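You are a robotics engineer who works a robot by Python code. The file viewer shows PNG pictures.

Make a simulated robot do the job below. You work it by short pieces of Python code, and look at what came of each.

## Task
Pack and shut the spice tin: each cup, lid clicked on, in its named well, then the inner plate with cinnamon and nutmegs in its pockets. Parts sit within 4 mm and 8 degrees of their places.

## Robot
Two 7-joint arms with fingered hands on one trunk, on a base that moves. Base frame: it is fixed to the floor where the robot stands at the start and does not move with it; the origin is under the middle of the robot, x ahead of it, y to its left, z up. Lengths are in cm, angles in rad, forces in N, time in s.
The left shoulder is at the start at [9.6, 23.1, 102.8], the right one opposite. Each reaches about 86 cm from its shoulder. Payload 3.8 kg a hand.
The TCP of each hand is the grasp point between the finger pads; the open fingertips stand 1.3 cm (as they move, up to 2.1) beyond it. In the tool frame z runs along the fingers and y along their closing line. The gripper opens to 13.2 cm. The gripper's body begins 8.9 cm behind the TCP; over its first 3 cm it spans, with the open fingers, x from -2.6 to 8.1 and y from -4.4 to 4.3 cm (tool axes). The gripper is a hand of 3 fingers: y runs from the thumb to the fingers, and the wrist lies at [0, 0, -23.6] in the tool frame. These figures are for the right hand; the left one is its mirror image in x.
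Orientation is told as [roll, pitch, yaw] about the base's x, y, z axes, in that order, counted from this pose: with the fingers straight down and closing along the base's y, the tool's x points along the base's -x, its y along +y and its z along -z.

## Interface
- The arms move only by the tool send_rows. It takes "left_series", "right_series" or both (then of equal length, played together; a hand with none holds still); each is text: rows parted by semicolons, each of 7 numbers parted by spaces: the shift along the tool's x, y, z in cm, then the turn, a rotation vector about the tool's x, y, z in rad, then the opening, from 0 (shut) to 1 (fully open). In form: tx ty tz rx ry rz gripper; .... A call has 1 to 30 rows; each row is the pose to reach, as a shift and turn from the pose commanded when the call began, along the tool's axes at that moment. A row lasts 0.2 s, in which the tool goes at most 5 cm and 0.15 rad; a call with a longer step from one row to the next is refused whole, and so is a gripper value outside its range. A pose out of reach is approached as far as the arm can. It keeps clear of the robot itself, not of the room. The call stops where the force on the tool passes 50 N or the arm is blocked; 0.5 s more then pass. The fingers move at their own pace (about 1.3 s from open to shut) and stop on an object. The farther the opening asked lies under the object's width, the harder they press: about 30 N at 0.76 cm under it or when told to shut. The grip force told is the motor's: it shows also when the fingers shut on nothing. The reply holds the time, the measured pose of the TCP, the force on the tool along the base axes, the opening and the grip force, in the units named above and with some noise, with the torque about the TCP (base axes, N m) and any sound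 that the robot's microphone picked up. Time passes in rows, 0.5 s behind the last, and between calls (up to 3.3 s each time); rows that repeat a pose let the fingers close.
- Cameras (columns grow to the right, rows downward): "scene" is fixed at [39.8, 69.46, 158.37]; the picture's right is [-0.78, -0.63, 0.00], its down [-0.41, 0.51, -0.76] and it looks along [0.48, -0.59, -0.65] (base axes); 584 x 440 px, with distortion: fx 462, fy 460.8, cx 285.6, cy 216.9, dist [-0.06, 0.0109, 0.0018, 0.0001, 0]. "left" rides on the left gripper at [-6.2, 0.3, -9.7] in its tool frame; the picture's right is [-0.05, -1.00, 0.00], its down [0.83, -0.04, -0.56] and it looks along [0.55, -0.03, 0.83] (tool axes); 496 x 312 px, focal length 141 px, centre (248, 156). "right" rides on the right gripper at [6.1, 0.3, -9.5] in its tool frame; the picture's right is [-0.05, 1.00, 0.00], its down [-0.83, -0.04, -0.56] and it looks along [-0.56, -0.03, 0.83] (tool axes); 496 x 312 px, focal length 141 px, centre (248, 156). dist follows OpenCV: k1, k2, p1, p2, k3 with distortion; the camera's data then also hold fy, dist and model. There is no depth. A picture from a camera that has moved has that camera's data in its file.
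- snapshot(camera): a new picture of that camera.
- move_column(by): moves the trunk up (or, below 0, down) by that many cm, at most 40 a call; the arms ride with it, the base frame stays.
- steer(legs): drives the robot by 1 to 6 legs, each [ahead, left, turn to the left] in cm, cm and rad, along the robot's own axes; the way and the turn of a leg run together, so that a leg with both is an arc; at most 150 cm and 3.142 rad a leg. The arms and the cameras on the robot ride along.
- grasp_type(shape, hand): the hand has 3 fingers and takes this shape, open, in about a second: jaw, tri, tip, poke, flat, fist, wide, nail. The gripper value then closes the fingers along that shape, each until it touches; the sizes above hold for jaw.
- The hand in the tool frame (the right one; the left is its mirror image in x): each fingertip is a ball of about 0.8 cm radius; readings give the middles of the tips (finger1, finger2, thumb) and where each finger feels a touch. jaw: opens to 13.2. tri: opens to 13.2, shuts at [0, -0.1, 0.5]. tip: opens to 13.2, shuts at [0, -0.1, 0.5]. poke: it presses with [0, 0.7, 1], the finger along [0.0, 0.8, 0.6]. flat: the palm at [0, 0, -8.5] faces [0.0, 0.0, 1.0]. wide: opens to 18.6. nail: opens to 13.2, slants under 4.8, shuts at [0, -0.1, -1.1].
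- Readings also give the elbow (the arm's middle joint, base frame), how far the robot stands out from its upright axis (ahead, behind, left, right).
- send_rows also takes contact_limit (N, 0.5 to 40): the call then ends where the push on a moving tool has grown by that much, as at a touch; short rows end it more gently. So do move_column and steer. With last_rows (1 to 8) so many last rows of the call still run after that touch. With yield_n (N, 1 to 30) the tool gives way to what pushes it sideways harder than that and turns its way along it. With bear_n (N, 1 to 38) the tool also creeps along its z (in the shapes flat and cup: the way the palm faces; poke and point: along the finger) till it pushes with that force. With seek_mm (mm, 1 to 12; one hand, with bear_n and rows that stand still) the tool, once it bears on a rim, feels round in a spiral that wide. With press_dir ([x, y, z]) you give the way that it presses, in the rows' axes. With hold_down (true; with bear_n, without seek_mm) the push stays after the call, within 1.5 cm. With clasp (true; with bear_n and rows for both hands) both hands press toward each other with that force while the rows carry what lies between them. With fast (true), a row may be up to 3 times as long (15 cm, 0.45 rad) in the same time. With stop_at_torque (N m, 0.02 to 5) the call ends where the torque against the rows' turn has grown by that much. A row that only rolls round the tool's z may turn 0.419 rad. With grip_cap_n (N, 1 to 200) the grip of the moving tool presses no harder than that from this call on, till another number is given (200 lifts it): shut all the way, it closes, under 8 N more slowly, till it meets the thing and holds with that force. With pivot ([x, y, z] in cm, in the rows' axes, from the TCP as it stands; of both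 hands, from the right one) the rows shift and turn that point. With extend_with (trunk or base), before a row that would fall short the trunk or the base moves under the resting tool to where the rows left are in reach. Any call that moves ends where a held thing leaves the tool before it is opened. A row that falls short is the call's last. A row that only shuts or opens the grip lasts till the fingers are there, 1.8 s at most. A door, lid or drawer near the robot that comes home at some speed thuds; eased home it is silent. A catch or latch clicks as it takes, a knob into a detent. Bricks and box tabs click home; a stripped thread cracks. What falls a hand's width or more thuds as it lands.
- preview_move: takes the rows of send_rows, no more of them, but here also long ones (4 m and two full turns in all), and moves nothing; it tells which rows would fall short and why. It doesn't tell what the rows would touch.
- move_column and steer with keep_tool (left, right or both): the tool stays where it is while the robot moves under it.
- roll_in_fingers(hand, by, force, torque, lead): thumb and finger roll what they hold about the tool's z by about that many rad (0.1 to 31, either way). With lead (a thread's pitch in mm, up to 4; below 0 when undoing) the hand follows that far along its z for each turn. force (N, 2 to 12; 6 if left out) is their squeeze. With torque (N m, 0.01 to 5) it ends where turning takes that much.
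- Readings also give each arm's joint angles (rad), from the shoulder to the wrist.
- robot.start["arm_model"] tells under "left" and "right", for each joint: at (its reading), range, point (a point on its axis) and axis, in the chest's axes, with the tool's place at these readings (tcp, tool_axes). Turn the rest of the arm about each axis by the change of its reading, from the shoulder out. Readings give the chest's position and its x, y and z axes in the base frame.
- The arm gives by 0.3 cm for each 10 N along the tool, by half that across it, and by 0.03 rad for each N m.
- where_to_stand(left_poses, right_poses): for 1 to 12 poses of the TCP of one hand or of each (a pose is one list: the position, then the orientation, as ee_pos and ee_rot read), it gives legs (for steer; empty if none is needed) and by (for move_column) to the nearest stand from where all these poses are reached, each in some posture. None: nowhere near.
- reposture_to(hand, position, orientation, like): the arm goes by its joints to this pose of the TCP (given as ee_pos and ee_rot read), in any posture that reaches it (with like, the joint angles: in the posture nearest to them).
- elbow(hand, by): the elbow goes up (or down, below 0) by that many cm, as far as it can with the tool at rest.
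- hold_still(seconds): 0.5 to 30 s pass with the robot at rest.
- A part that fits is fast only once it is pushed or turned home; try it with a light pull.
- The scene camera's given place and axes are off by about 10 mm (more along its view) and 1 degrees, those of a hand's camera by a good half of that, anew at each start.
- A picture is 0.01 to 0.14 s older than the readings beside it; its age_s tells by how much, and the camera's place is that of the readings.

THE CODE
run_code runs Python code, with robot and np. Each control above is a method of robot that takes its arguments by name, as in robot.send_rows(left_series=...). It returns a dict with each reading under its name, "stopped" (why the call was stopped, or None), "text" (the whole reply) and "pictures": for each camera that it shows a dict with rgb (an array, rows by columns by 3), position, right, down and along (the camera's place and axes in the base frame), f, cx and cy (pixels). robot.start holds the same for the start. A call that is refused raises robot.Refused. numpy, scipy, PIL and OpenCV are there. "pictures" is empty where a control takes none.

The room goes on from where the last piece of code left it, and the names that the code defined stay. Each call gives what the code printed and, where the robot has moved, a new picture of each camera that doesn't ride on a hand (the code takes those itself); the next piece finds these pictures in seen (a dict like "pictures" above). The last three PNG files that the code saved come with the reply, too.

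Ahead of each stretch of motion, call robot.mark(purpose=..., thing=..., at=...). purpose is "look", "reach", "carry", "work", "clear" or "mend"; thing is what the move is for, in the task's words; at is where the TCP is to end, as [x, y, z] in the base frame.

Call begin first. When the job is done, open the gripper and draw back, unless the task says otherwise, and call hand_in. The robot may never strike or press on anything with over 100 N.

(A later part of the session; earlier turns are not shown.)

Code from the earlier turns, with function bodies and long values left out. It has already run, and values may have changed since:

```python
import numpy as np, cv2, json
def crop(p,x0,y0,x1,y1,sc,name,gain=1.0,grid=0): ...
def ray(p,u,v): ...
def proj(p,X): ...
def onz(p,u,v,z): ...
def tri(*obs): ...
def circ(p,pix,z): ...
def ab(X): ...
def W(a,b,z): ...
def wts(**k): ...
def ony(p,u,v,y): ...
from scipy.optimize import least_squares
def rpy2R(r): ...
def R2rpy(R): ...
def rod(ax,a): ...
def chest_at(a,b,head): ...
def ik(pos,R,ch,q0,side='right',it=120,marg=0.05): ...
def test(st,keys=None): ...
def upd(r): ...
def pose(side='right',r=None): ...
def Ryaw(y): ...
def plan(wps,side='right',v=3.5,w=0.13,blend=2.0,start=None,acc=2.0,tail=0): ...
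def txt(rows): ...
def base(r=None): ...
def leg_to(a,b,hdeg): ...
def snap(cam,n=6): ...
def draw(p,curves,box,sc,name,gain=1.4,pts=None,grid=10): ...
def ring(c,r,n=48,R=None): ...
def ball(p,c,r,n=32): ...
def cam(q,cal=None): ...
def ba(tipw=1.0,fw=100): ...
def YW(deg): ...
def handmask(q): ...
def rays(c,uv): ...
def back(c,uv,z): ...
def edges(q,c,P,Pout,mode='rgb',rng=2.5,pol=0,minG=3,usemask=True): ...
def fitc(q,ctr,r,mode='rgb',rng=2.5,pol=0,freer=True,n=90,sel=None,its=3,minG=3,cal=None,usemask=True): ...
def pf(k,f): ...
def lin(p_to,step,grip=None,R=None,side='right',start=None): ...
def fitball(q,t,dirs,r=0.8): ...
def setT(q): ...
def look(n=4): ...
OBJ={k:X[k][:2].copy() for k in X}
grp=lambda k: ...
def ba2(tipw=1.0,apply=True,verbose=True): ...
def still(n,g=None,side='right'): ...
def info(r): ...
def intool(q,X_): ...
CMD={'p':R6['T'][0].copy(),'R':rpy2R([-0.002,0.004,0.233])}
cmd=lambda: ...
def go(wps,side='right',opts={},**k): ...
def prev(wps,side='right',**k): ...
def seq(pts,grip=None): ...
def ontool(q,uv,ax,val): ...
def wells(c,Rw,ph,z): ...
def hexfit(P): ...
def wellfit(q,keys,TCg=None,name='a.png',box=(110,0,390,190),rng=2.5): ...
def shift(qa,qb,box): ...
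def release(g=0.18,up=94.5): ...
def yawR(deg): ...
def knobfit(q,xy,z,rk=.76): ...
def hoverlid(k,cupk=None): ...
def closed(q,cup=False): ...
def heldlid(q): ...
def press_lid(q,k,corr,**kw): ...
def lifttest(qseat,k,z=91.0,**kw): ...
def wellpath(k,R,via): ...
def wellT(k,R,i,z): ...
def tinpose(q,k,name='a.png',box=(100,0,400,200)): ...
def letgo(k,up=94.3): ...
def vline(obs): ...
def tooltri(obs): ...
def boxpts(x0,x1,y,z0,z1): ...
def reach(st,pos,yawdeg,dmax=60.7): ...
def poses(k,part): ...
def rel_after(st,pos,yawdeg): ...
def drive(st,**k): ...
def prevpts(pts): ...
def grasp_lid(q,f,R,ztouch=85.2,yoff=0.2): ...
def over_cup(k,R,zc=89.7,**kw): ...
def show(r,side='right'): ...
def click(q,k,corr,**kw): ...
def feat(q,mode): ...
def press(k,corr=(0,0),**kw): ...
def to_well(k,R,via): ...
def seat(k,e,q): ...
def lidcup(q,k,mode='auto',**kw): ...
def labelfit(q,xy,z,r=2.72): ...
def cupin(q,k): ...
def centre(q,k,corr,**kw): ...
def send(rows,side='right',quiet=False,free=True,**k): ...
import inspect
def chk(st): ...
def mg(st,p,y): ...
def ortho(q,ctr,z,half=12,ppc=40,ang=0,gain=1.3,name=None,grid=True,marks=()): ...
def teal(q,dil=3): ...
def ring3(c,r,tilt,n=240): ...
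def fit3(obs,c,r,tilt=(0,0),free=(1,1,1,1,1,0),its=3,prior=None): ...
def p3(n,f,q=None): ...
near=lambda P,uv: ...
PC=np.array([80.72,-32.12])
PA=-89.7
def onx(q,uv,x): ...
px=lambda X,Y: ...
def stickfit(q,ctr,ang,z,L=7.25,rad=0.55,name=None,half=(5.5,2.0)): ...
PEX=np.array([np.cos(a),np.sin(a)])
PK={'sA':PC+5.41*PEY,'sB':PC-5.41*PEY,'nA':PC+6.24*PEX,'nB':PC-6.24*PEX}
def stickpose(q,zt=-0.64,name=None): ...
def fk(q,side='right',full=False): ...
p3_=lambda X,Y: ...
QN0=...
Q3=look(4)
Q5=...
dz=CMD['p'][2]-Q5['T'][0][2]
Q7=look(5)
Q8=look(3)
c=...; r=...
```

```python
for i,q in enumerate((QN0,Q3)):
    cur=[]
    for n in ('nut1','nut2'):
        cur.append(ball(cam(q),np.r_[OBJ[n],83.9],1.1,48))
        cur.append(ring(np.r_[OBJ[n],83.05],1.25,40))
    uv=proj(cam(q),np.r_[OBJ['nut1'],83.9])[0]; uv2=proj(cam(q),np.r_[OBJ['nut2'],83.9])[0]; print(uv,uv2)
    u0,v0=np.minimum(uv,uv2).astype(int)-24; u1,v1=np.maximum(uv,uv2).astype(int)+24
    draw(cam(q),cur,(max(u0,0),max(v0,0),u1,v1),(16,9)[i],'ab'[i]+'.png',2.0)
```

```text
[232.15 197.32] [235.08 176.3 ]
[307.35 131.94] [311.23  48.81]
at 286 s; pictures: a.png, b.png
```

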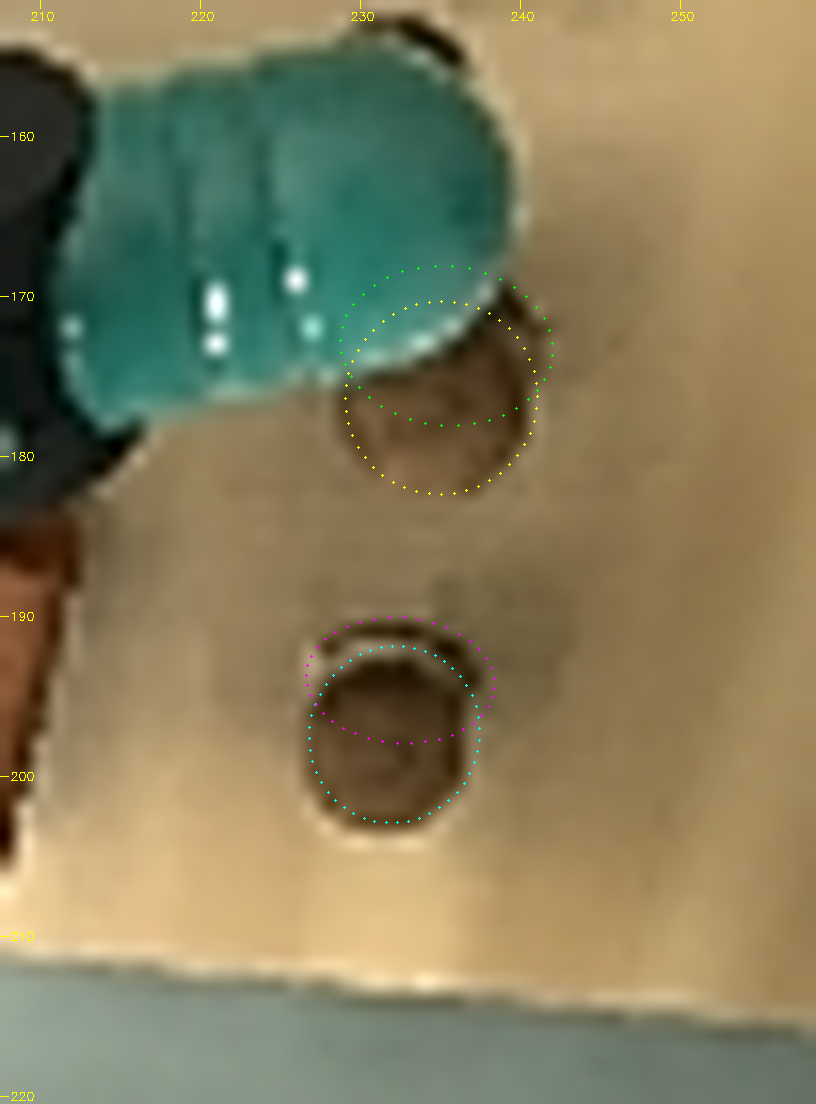

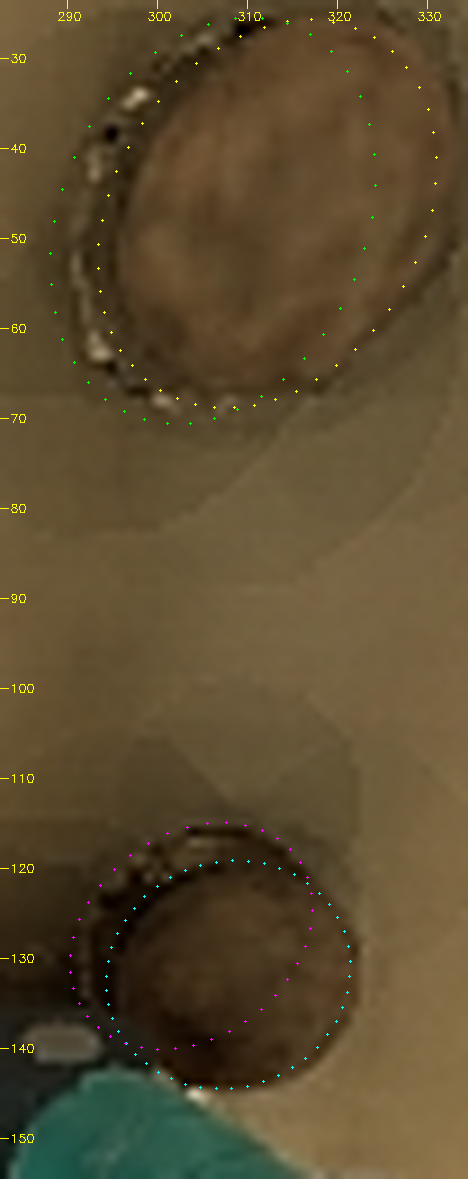

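```python
def ballfit(q,ctr,r=1.08,mode='rgb',pol=0,freer=False,rng=2.0,sel=None):
    c=cam(q); x=np.r_[ctr,r].astype(float)
    for it in range(3):
        P=ball(c,x[:3],x[3],72); e,ok,ppc=edges(q,c,P,ball(c,x[:3],x[3]+.02,72),mode,rng if it==0 else 1.5,pol,1.5,True)
        if sel is not None: ok&=sel(P,proj(c,P))
        if ok.sum()<10: return None
        D=back(c,e[ok],x[2])-c['position']; D/=np.linalg.norm(D,axis=1,keepdims=True)
        f=lambda y: np.r_[(np.linalg.norm(np.cross(D,np.r_[y[:2],x[2]]-c['position']),axis=1)-y[2])*ppc[ok],(y[2]-r)*(3 if freer else 3000)]
        s=least_squares(f,[x[0],x[1],x[3]],loss='cauchy',f_scale=0.4); x[[0,1,3]]=s.x
    res=s.fun[:-1]; return dict(c=x[:3],r=x[3],e=e[ok],rms=float(np.sqrt(np.mean(np.minimum(res**2,1)))),n=int((abs(res)<.7).sum()))
R=yawR(-90); hv=np.r_[OBJ['nut1'],86.9]-R@[0,.22,0]
robot.mark(purpose='reach',thing='nutmeg',at=[hv[0],hv[1],84.4])
wp=[((72,-18.5,94.3),R,0.25),(hv+[0.3,-1.3,2.5],R,0.26),(hv,R,0.26,1.3)]
rr=prev(wp,v=3.0)
if 'every row is in reach' in rr['text']:
    r=go(wp,v=3.0,tail=1); print(r['right_joint angles'])
    Q1=look(8); f=ballfit(Q1,np.r_[OBJ['nut1'],83.92],freer=True); pf('nut',f); print(intool(Q1,f['c']),Q1['T'][0])
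    draw(cam(Q1),[f['e'],ball(cam(Q1),f['c'],f['r'])],(215,100,295,175),14,'a.png',1.8)
```

```text
13 rows: every row is in reach
t=289.0 pos [68.97 -6.96 86.89] cmd [68.99 -6.94 86.89] rot [0.0, -0.001, -1.563] F [0.0, -0.2, 0.7] gap 3.31 gf 0.2
[1.716, 1.59, -0.826, 2.262, 1.845, -1.689, 0.997]
nut       c=[69.21 -6.99 83.92] r=1.100 rms=0.47 n=55
[0.05 0.28 2.99] [68.93 -7.04 86.91]
at 289 s; pictures: scene, a.png
```

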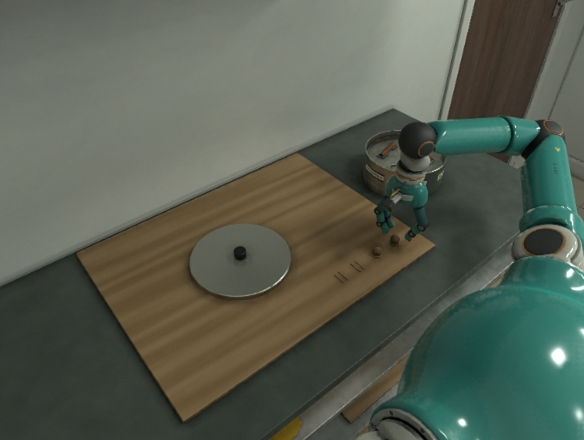

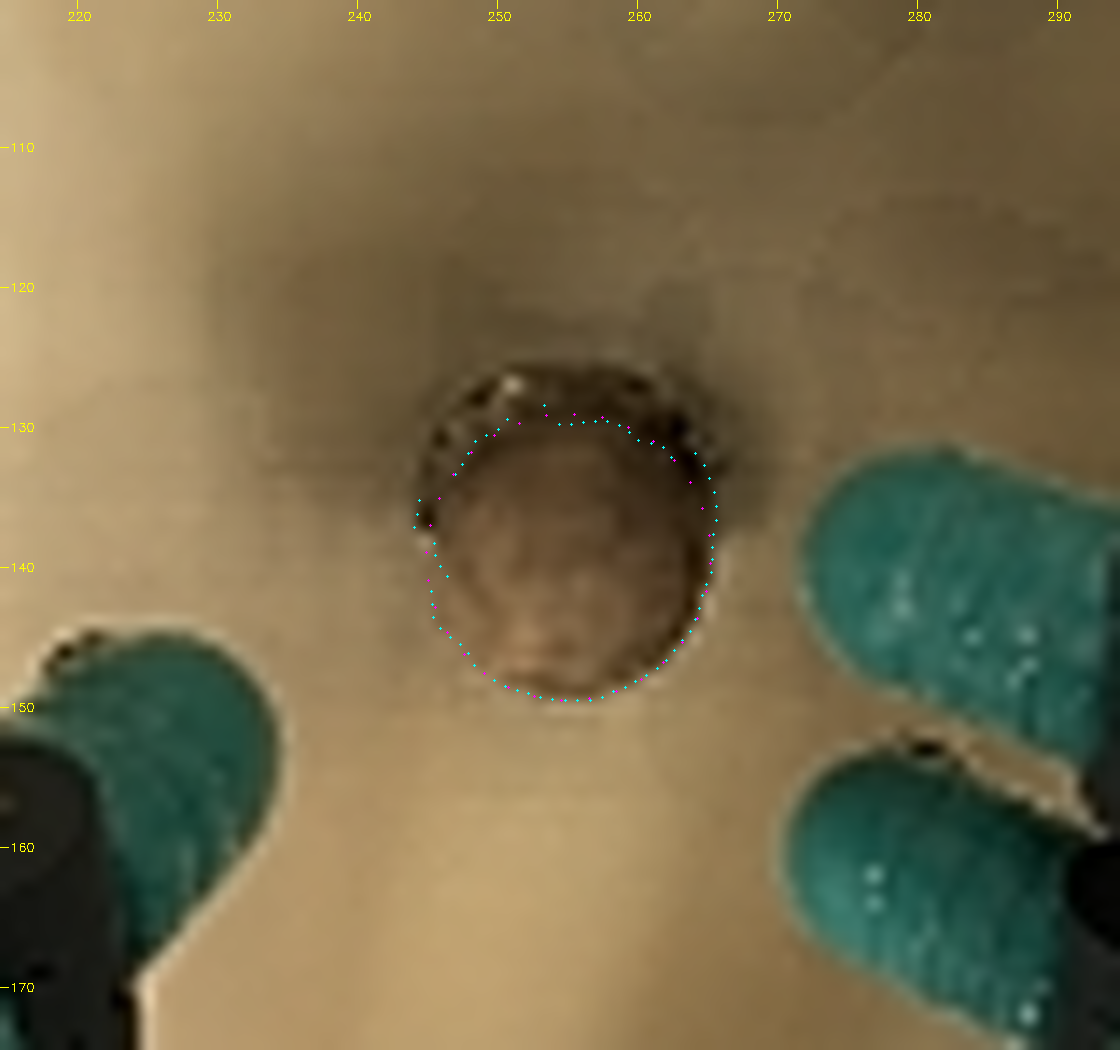

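```python
def grab_nut(q,f):
    p,Rt=q['T']; d=f['c'][:2]-(p+Rt@[0.02,0.16,3.0])[:2]
    t=np.r_[CMD['p'][:2]+d,CMD['p'][2]+(84.43-p[2])]
    go([(t,None,None)],v=0.8,acc=1.5)
    r=send(still(1,0.0),grip_cap_n=8); info(r)
    if r['right_grip_force']<6: r=send(still(1,0.0)); info(r)
    q2=look(5); p,Rt=q2['T']; f2=ballfit(q2,np.r_[(p+Rt@[0,0.16,0.5])[:2],83.92]); print('held',None if f2 is None else intool(q2,f2['c']),p)
    draw(cam(q2),[ball(cam(q2),np.r_[(p+Rt@[0,0.16,0.5])[:2],83.92],1.1)],(215,110,295,185),14,'a.png',1.8)
    tc=r.get('right_touch'); return q2,f2,(tc is not None and all(t is not None for t in tc) and r['right_grip_force']>6)
Q2,f2,ok=grab_nut(Q1,f); print(ok)
```

```text
t=290.3 pos [69.06 -6.94 84.48] cmd [69.09 -6.92 84.44] rot [0.0, -0.001, -1.563] F [0.1, 0.0, 1.0] gap 3.31 gf 0.0
t=291.6 pos [69.1  -6.85 84.66] cmd [69.09 -6.92 84.44] rot [0.0, -0.001, -1.565] F [0.3, 0.05, 0.2] gap 1.09 gf 8.3
{'mean force': [0.3, 0.05, 0.2], 'wrist_torque': [-0.01, 0.01, -0.01], 'fingertips': [[1.24, 1.31, 0.59], [-1.22, 1.32, 0.65], [0.03, -1.52, 0.42]], 'touch': [[0.73, 1.11, 0.99], [-0.7, 0.82, 0.53], [0.06, -0.81, 0.37]]}
held [-0.13  0.14  0.69] [69.1  -6.93 84.61]
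True
at 292 s; pictures: scene, a.png
```

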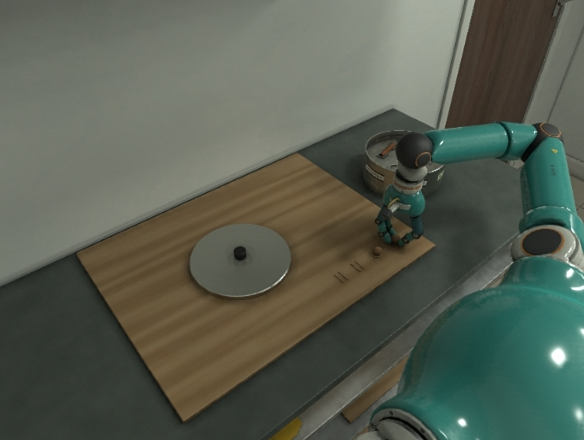

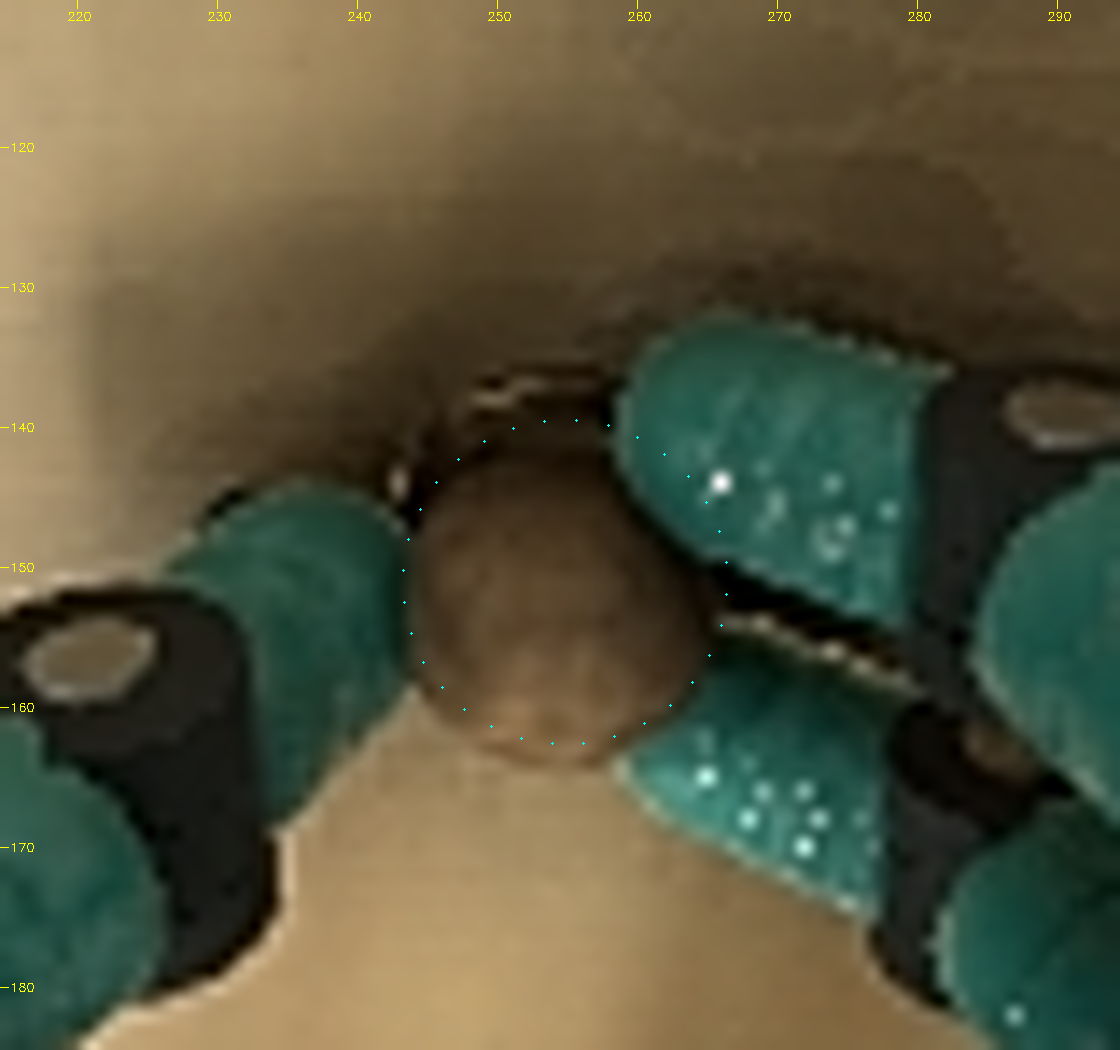

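```python
PCn=np.array([80.60,-32.17]); PK['nA']=PCn+6.22*PEX; PK['nB']=PCn-6.22*PEX
def carry_nut(key,via):
    R=yawR(-90); tg=np.r_[PK[key],91.7]-R@[0,0.13,0]; p=CMD['p'].copy()
    robot.mark(purpose='carry',thing='nutmeg to its pocket',at=[tg[0],tg[1],90.0])
    wp=[(p+[0,0,2.0],R,0,1.0)]+via(p,tg,R)+[(tg,R,0,1.2)]
    rr=prev(wp,v=3.0)
    if 'every row is in reach' not in rr['text']: return None
    r=go(wp,v=3.0,tail=1); info(r); print(r['right_joint angles'])
    q=look(10); print(q['T'][0]); ortho(q,PK[key],88.8,(5,4),110,PA+180,1.5,'a.png'); return q
Q5=carry_nut('nA',lambda p,tg,R:[(p+[1.5,-3.5,7.5],R,0,2.5),((74.5,-20,94.5),R,0),(tg+[-0.8,2.2,2.2],R,0)])
```

```text
19 rows: every row is in reach
t=295.8 pos [ 80.52 -38.25  91.72] cmd [ 80.51 -38.31  91.71] rot [-0.001, 0.002, -1.563] F [-0.7, 0.0, -1.0] gap 1.12 gf 5.5
{'wrist_torque': [-0.02, 0.0, 0.0], 'fingertips': [[1.17, 1.11, 0.42], [-1.2, 1.27, 0.52], [-0.04, -1.42, 0.33]], 'touch': [[0.77, 0.81, 0.53], [-0.87, 0.9, 0.53], [-0.05, -0.69, 0.45]]}
[1.836, 1.51, -0.909, 0.969, 1.518, -1.881, -0.232]
[ 80.46 -38.3   91.74]
at 296 s; pictures: scene, a.png
```

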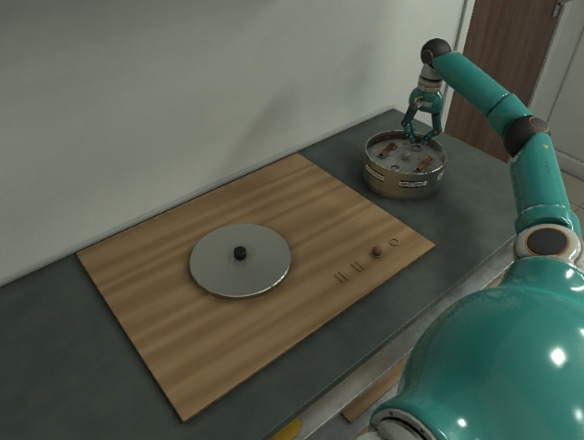

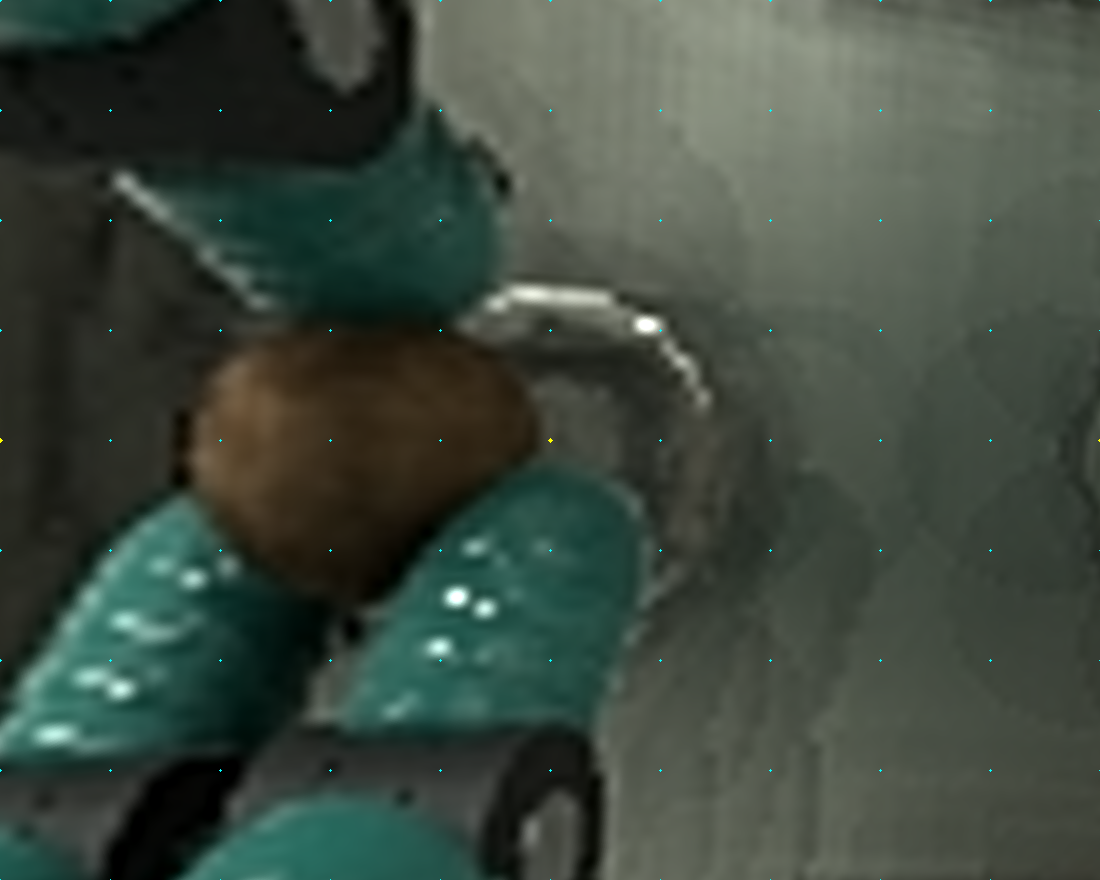

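```python
def ringfit(q,xy):
    return fitc(q,np.r_[xy,88.78],1.39,'ridge',2.5,n=90,freer=False,minG=1,its=4)
fb=ringfit(Q5,PK['nB']); pf('nB',fb); fa=ringfit(Q5,PK['nA']); pf('nA',fa); print(PK)
p,Rt=Q5['T']; fn=ballfit(Q5,p+Rt@[0,0.13,0.5]); print('nut',intool(Q5,fn['c']),fn['c'],fn['n'])
ortho(Q5,PCn,88.78,(9,7),70,PA+180,1.5,'a.png',marks=[ring(fb['c'],1.55,60),ring(fa['c'],1.55,60)]);
```

```text
nB        None
nA        c=[80.68 -38.40 88.78] r=1.390 rms=0.39 n=50
{'sA': array([ 86.13, -32.09]), 'sB': array([ 75.27, -32.15]), 'nA': array([ 80.63, -38.39]), 'nB': array([ 80.57, -25.95])}
nut [-0.09  0.17  0.5 ] [ 80.63 -38.39  91.24] 23
Traceback (most recent call last):
  File "code143", line 5, in <module>
    ortho(Q5,PCn,88.78,(9,7),70,PA+180,1.5,'a.png',marks=[ring(fb['c'],1.55,60),ring(fa['c'],1.55,60)]);
                                                               ~~^^^^^
TypeError: 'NoneType' object is not subscriptable
at 296 s; pictures: none, as the robot has not moved
```

```python
def lower_nut(q,key,e):
    c=CMD['p']+np.r_[e,0]; dz=CMD['p'][2]-q['T'][0][2]
    r=send(seq([([c[0],c[1],90.7+dz],None,0.35),([c[0],c[1],89.6+dz],None,0.13)]),contact_limit=2.5); info(r)
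    q2=look(6); print(q2['T'][0]); ortho(q2,PK[key],88.8,(5,4),110,PA+180,1.5,'a.png'); return q2
Q6=lower_nut(Q5,'nA',[0.11,0.0])
```

```text
t=298.0 pos [ 80.76 -38.36  90.34] cmd [ 80.62 -38.31  90.34] rot [-0.001, 0.0, -1.563] F [-0.5, -0.5, 1.3] gap 1.1 gf 6.7
   | stopped in row 9 (right hand): the force on the tool changed by as much as was asked; the commanded pose now lies on the row's line, as far along as the tool got
{'wrist_torque': [0.02, 0.0, -0.02], 'fingertips': [[1.17, 1.11, 0.42], [-1.2, 1.27, 0.52], [-0.04, -1.42, 0.33]], 'touch': [[0.86, 0.8, 0.55], [-0.73, 0.87, 0.73], [0.0, -0.72, 0.45]]}
[ 80.66 -38.32  90.37]
at 298 s; pictures: scene, a.png
```

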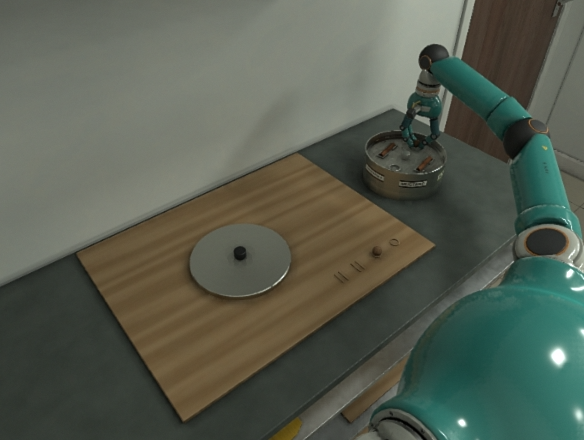

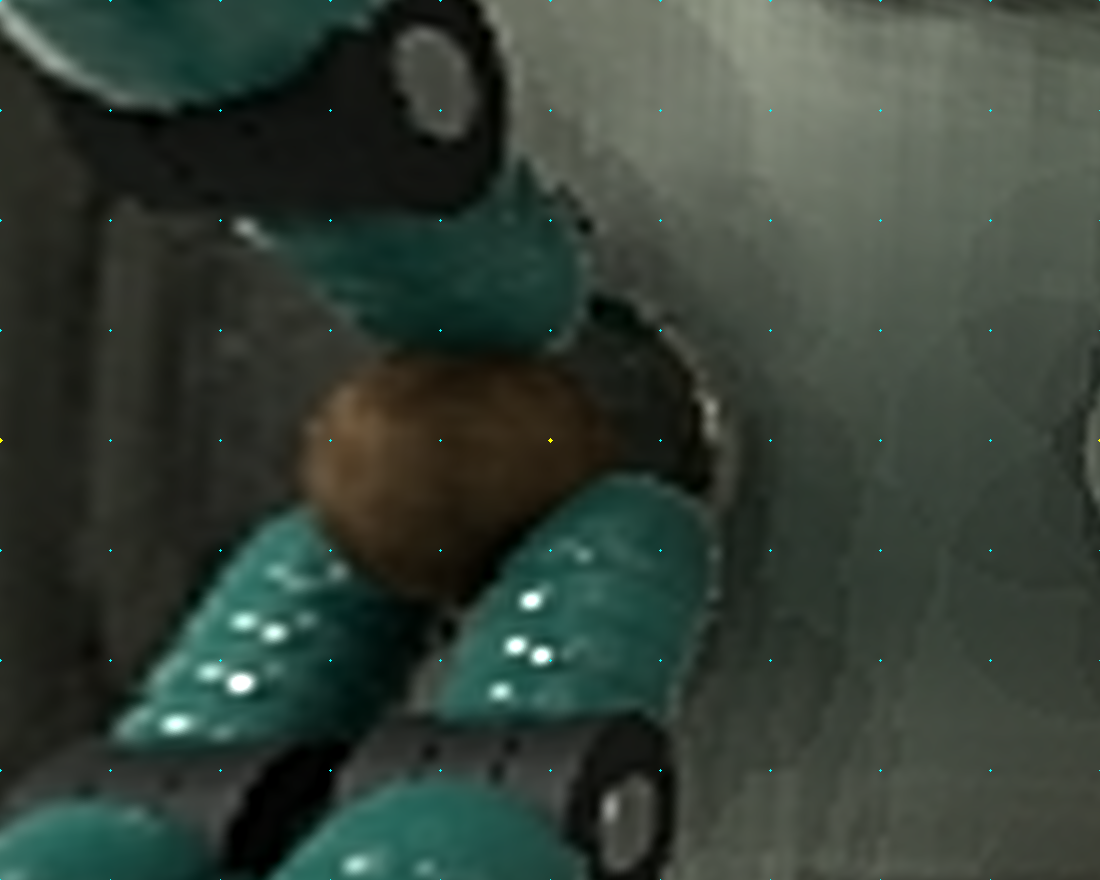

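```python
def drop_nut(key,e=(0,0)):
    robot.mark(purpose='clear',thing='nutmeg in its pocket',at=[CMD['p'][0],CMD['p'][1],94.3])
    r=send([[e[0],e[1],-0.04,0,0,0,0]]*2+[[e[0],e[1],-0.04,0,0,0,0.19]]*3); info(r)
    q=look(3); ortho(q,PK[key],88.8,(5,3),110,PA+180,1.5,'b.png')
    if r['right_finger_gap']>2.0:
        c=CMD['p'].copy(); r=go([([c[0],c[1],92.0],None,0.19,0.8),([c[0],c[1],94.3],None,0.24)],v=2.0,acc=1.5,tail=1)
        q=look(8); fa=ringfit(q,PK[key]); pf('ring',fa); fn=ballfit(q,np.r_[fa['c'][:2],89.5]); pf('nut',fn); print('offset',fn['c'][:2]-fa['c'][:2])
        uv=proj(cam(q),fn['c'])[0].astype(int); draw(cam(q),[ball(cam(q),fn['c'],1.08),ring(fa['c'],1.55,40)],(uv[0]-30,uv[1]-30,uv[0]+30,uv[1]+25),16,'a.png',1.8)
    return q
Q7=drop_nut('nA',(0.1,0))
```

```text
t=299.9 pos [ 80.61 -38.27  90.28] cmd [ 80.62 -38.21  90.38] rot [-0.001, 0.0, -1.563] F [-0.02, 0.04, 0.16] gap 2.53 gf 0.2
{'mean force': [-0.02, 0.04, 0.16], 'wrist_torque': [-0.01, -0.01, -0.01], 'fingertips': [[1.25, 2.03, 0.59], [-1.22, 1.99, 0.49], [0.03, -2.2, 0.36]]}
t=301.4 pos [ 80.64 -38.04  94.18] cmd [ 80.63 -38.15  94.26] rot [0.001, 0.001, -1.564] F [0.2, -0.1, -0.1] gap 3.22 gf 0.0
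ring      c=[80.67 -38.24 88.78] r=1.390 rms=0.52 n=68
nut       c=[80.76 -38.05 89.50] r=1.080 rms=0.55 n=42
offset [0.09 0.19]
at 301 s; pictures: scene, b.png, a.png
```

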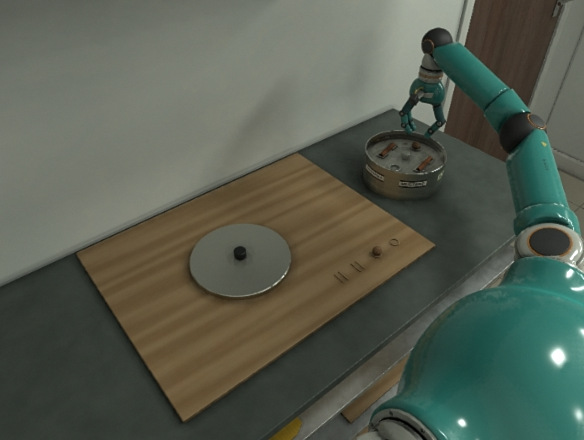

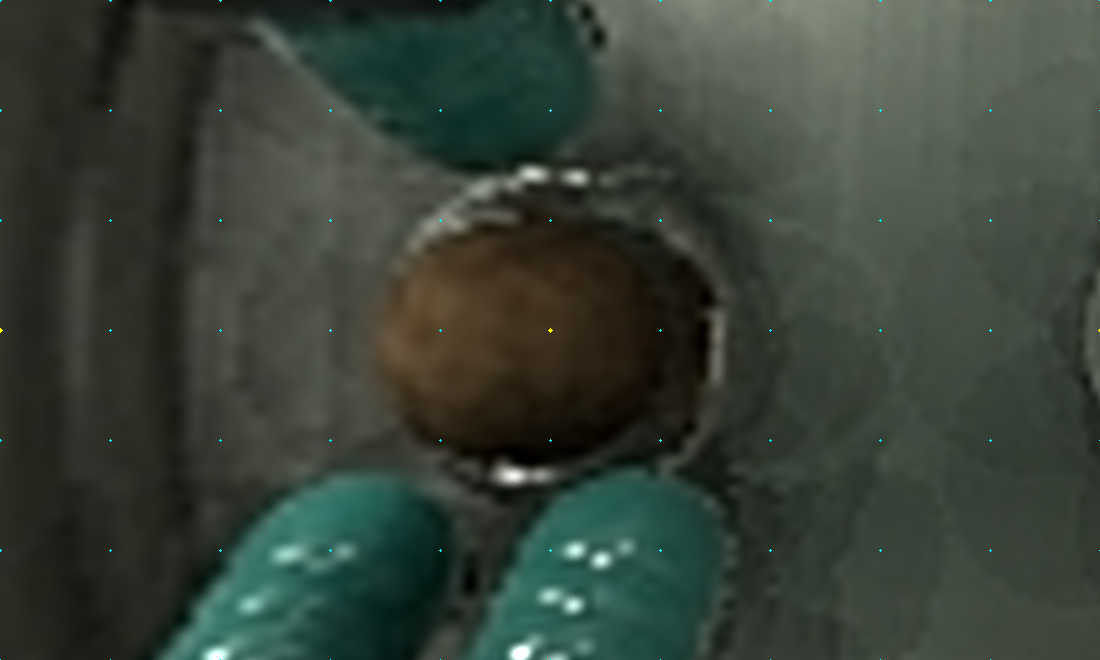

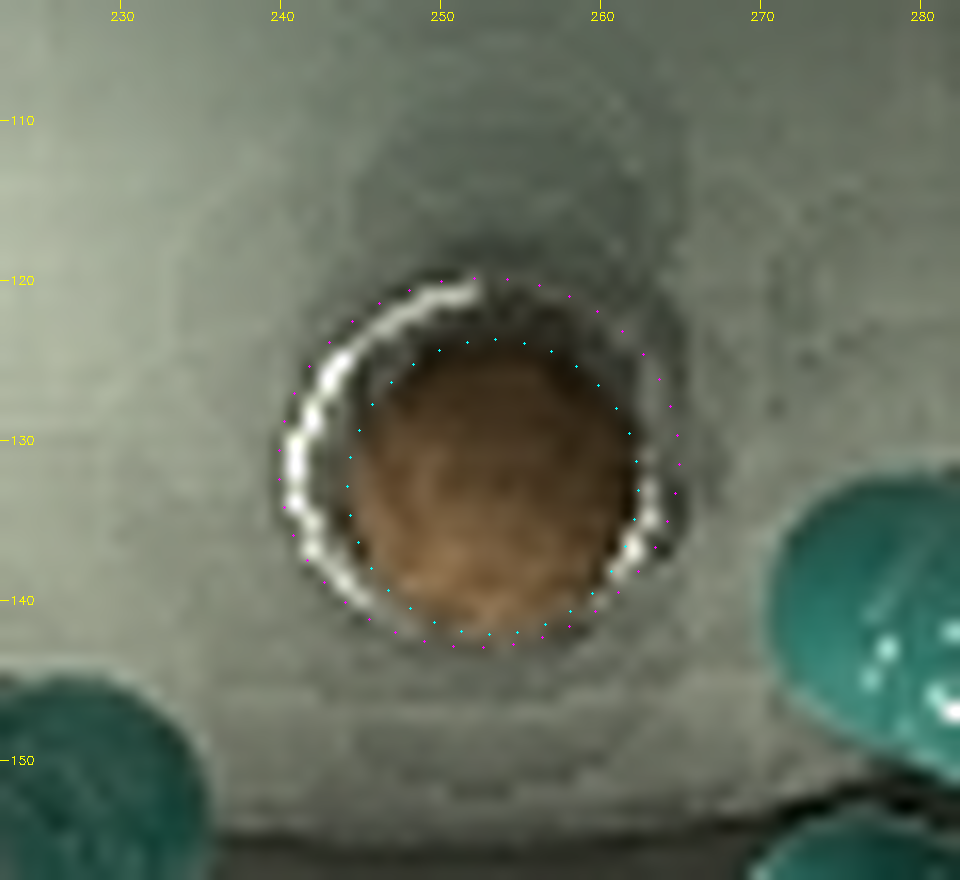

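```python
R=yawR(-90); hv=np.r_[OBJ['nut2']+[0.03,-0.03],86.9]-R@[0,.16,0]
robot.mark(purpose='reach',thing='second nutmeg',at=[hv[0],hv[1],84.4])
wp=[((75,-18,94.3),R,0.26),(hv+[0.4,-1.6,2.5],R,0.26),(hv,R,0.26,1.3)]
rr=prev(wp,v=3.3)
if 'every row is in reach' in rr['text']:
    r=go(wp,v=3.3,tail=1); print(r['right_joint angles'])
    Q1=look(8); f=ballfit(Q1,np.r_[OBJ['nut2'],83.92],freer=True); pf('nut',f); print(intool(Q1,f['c']),Q1['T'][0])
    draw(cam(Q1),[f['e'],ball(cam(Q1),f['c'],f['r'])],(215,100,295,175),14,'a.png',1.8)
```

```text
16 rows: every row is in reach
t=304.9 pos [70.38 -1.19 86.96] cmd [70.37 -1.15 86.94] rot [0.001, 0.001, -1.564] F [-0.9, -0.1, 0.5] gap 3.4 gf 0.0
[1.824, 1.372, -0.874, 2.246, 1.815, -1.752, 1.196]
nut       c=[70.60 -0.99 83.92] r=1.193 rms=0.50 n=56
[0.22 0.26 3.  ] [70.33 -1.21 86.91]
at 305 s; pictures: scene, a.png
```

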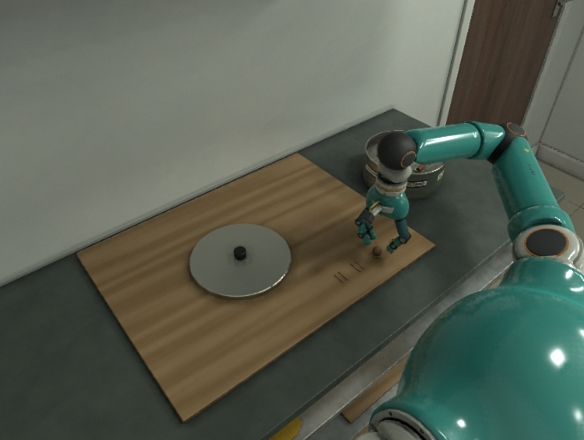

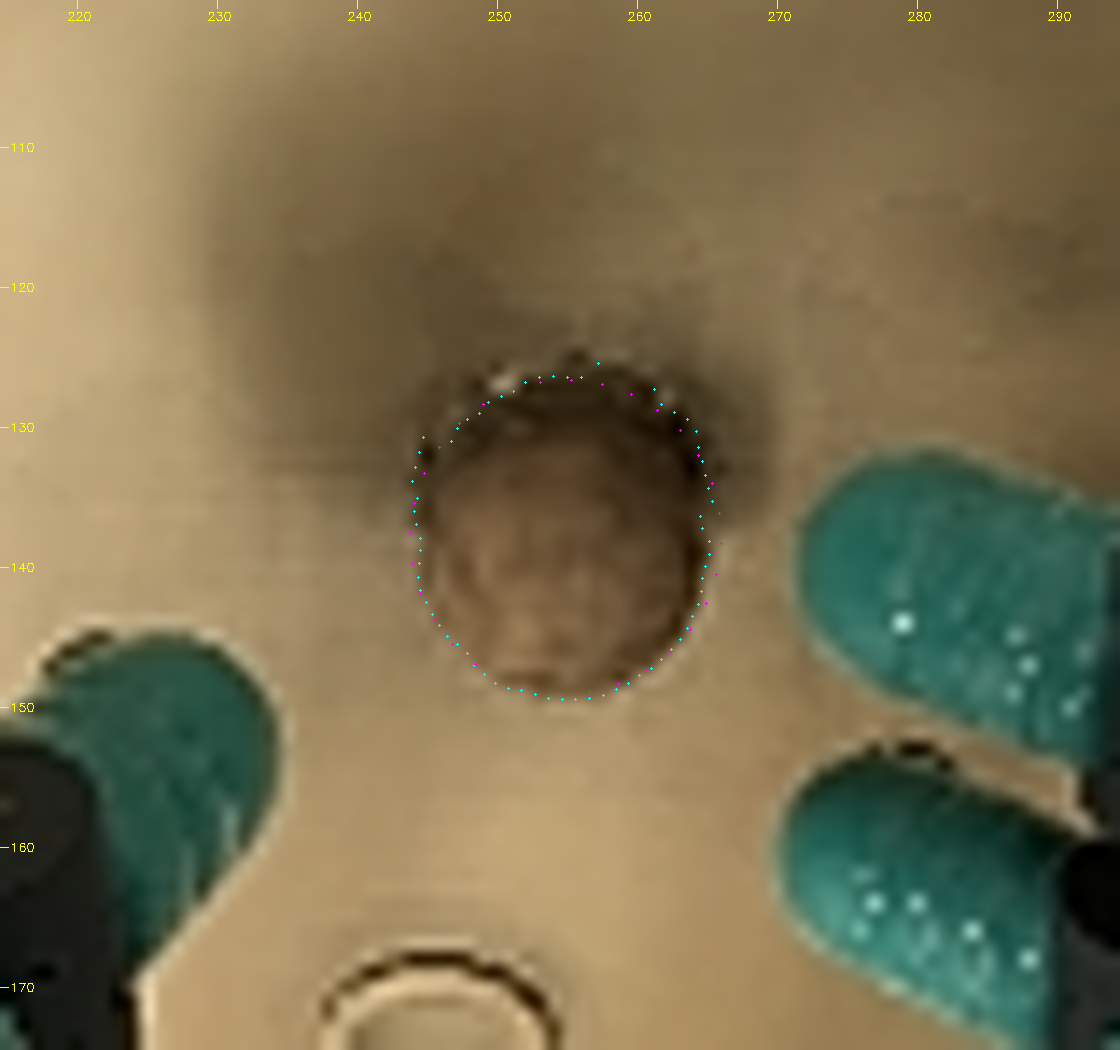

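```python
p,Rt=Q1['T']; f['c']=p+Rt@[0.04,0.25,3.0]
Q2,f2,ok=grab_nut(Q1,f); print(ok)
```

```text
t=306.3 pos [70.4  -1.01 84.46] cmd [70.44 -1.09 84.45] rot [0.001, 0.001, -1.565] F [0.1, 1.6, 0.7] gap 3.41 gf 0.0
t=307.4 pos [70.38 -1.03 84.51] cmd [70.44 -1.09 84.45] rot [0.001, 0.001, -1.565] F [0.13, 0.3, 1.22] gap 1.1 gf 1.0
{'mean force': [0.13, 0.3, 1.22], 'wrist_torque': [0.01, 0.01, 0.04], 'fingertips': [[1.13, 1.62, 0.54], [-1.23, 1.35, 0.6], [-0.01, -1.58, 0.51]], 'touch': [[0.91, 1.22, 0.79], [-0.68, 0.72, 0.66], [0.08, -1.08, 0.72]]}
t=308.1 pos [70.4  -1.03 84.46] cmd [70.44 -1.09 84.45] rot [0.001, 0.001, -1.565] F [0.03, -0.14, 1.51] gap 1.06 gf 7.9
{'mean force': [0.03, -0.14, 1.51], 'wrist_torque': [0.02, -0.03, -0.02], 'fingertips': [[1.19, 1.39, 0.49], [-1.24, 1.21, 0.45], [-0.01, -1.27, 0.25]], 'touch': [[0.93, 1.16, 0.83], [-0.74, 0.78, 0.56], [0.02, -0.6, 0.33]]}
held [0.05 0.29 0.52] [70.29 -1.13 84.44]
True
at 308 s; pictures: scene, a.png
```

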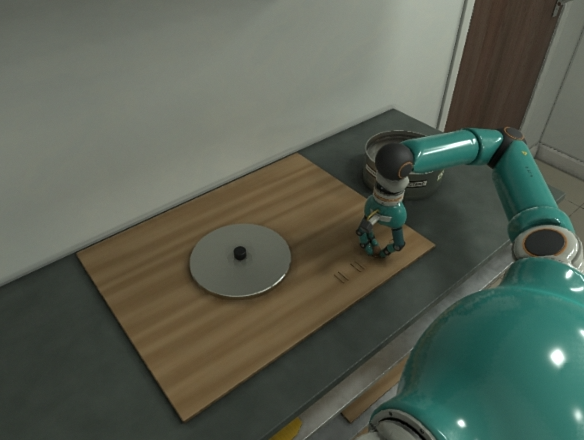

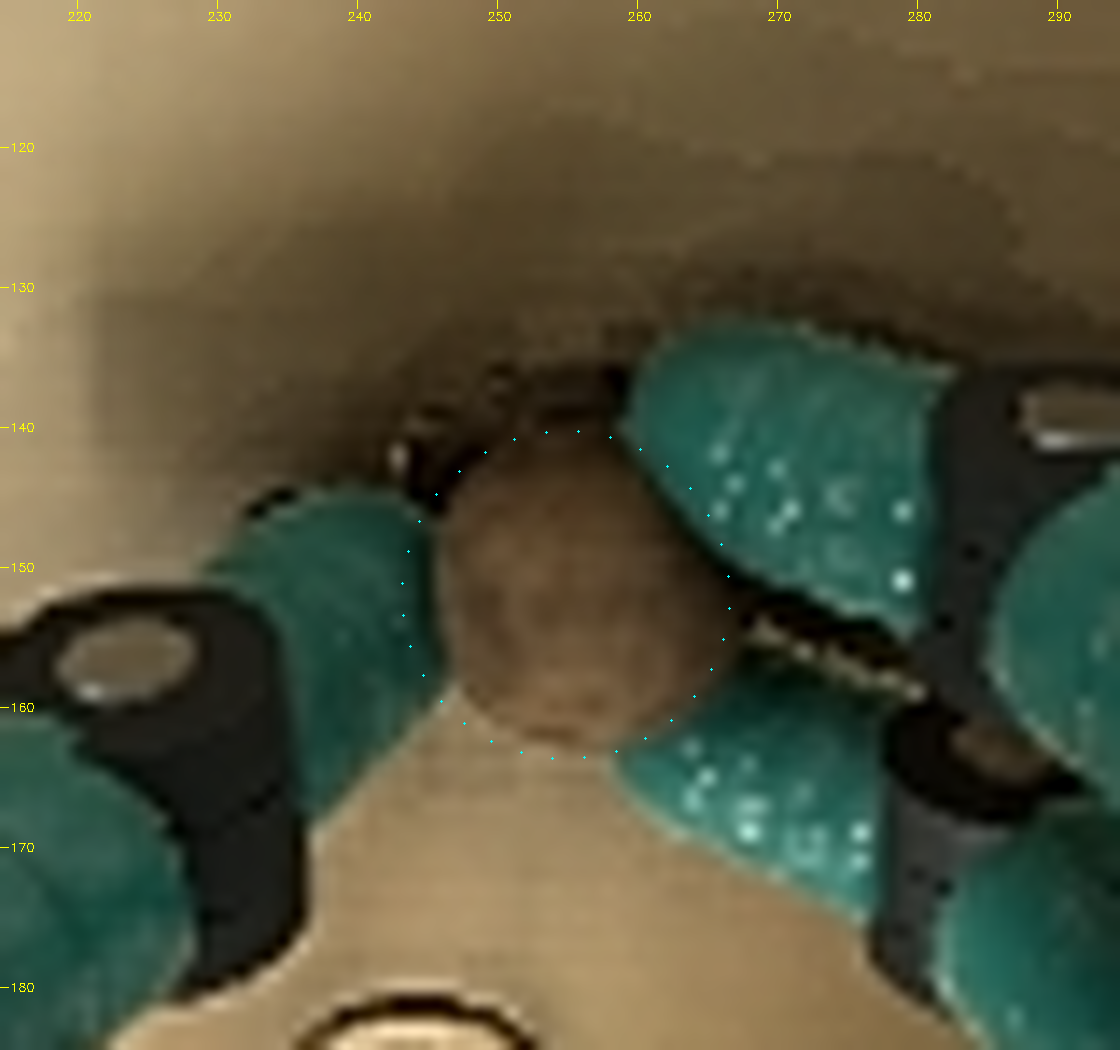

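```python
PK['nB']=np.array([80.62,-25.9])
Q5=carry_nut('nB',lambda p,tg,R:[(p+[1.8,-4.0,7.3],R,0,2.5),((76.8,-16,94.5),R,0),(tg+[-0.5,1.2,2.5],R,0)])
fb=ringfit(Q5,PK['nB']); pf('nB',fb)
p,Rt=Q5['T']; fn=ballfit(Q5,p+Rt@[0,0.2,0.5]); print('nut',intool(Q5,fn['c']),fn['c'],fn['n'])
draw(cam(Q5),[ball(cam(Q5),fn['c'],1.08),ring(fb['c'],1.55,40)],(215,110,295,185),14,'b.png',1.8)
```

```text
16 rows: every row is in reach
t=311.7 pos [ 80.51 -25.98  91.53] cmd [ 80.5  -25.95  91.6 ] rot [0.0, -0.001, -1.573] F [0.3, -0.5, -0.3] gap 0.94 gf 8.0
{'wrist_torque': [-0.03, 0.0, -0.02], 'fingertips': [[1.16, 1.24, 0.54], [-1.24, 1.21, 0.45], [0.05, -1.33, 0.44]], 'touch': [[0.82, 1.05, 0.49], [-0.67, 0.71, 0.46], [-0.01, -0.68, 0.45]]}
[1.775, 1.541, -0.841, 1.442, 1.66, -1.881, 0.236]
[ 80.53 -26.05  91.53]
nB        c=[80.69 -25.81 88.78] r=1.390 rms=0.50 n=45
nut [0.11 0.24 0.5 ] [ 80.76 -25.94  91.03] 24
at 312 s; pictures: scene, a.png, b.png
```

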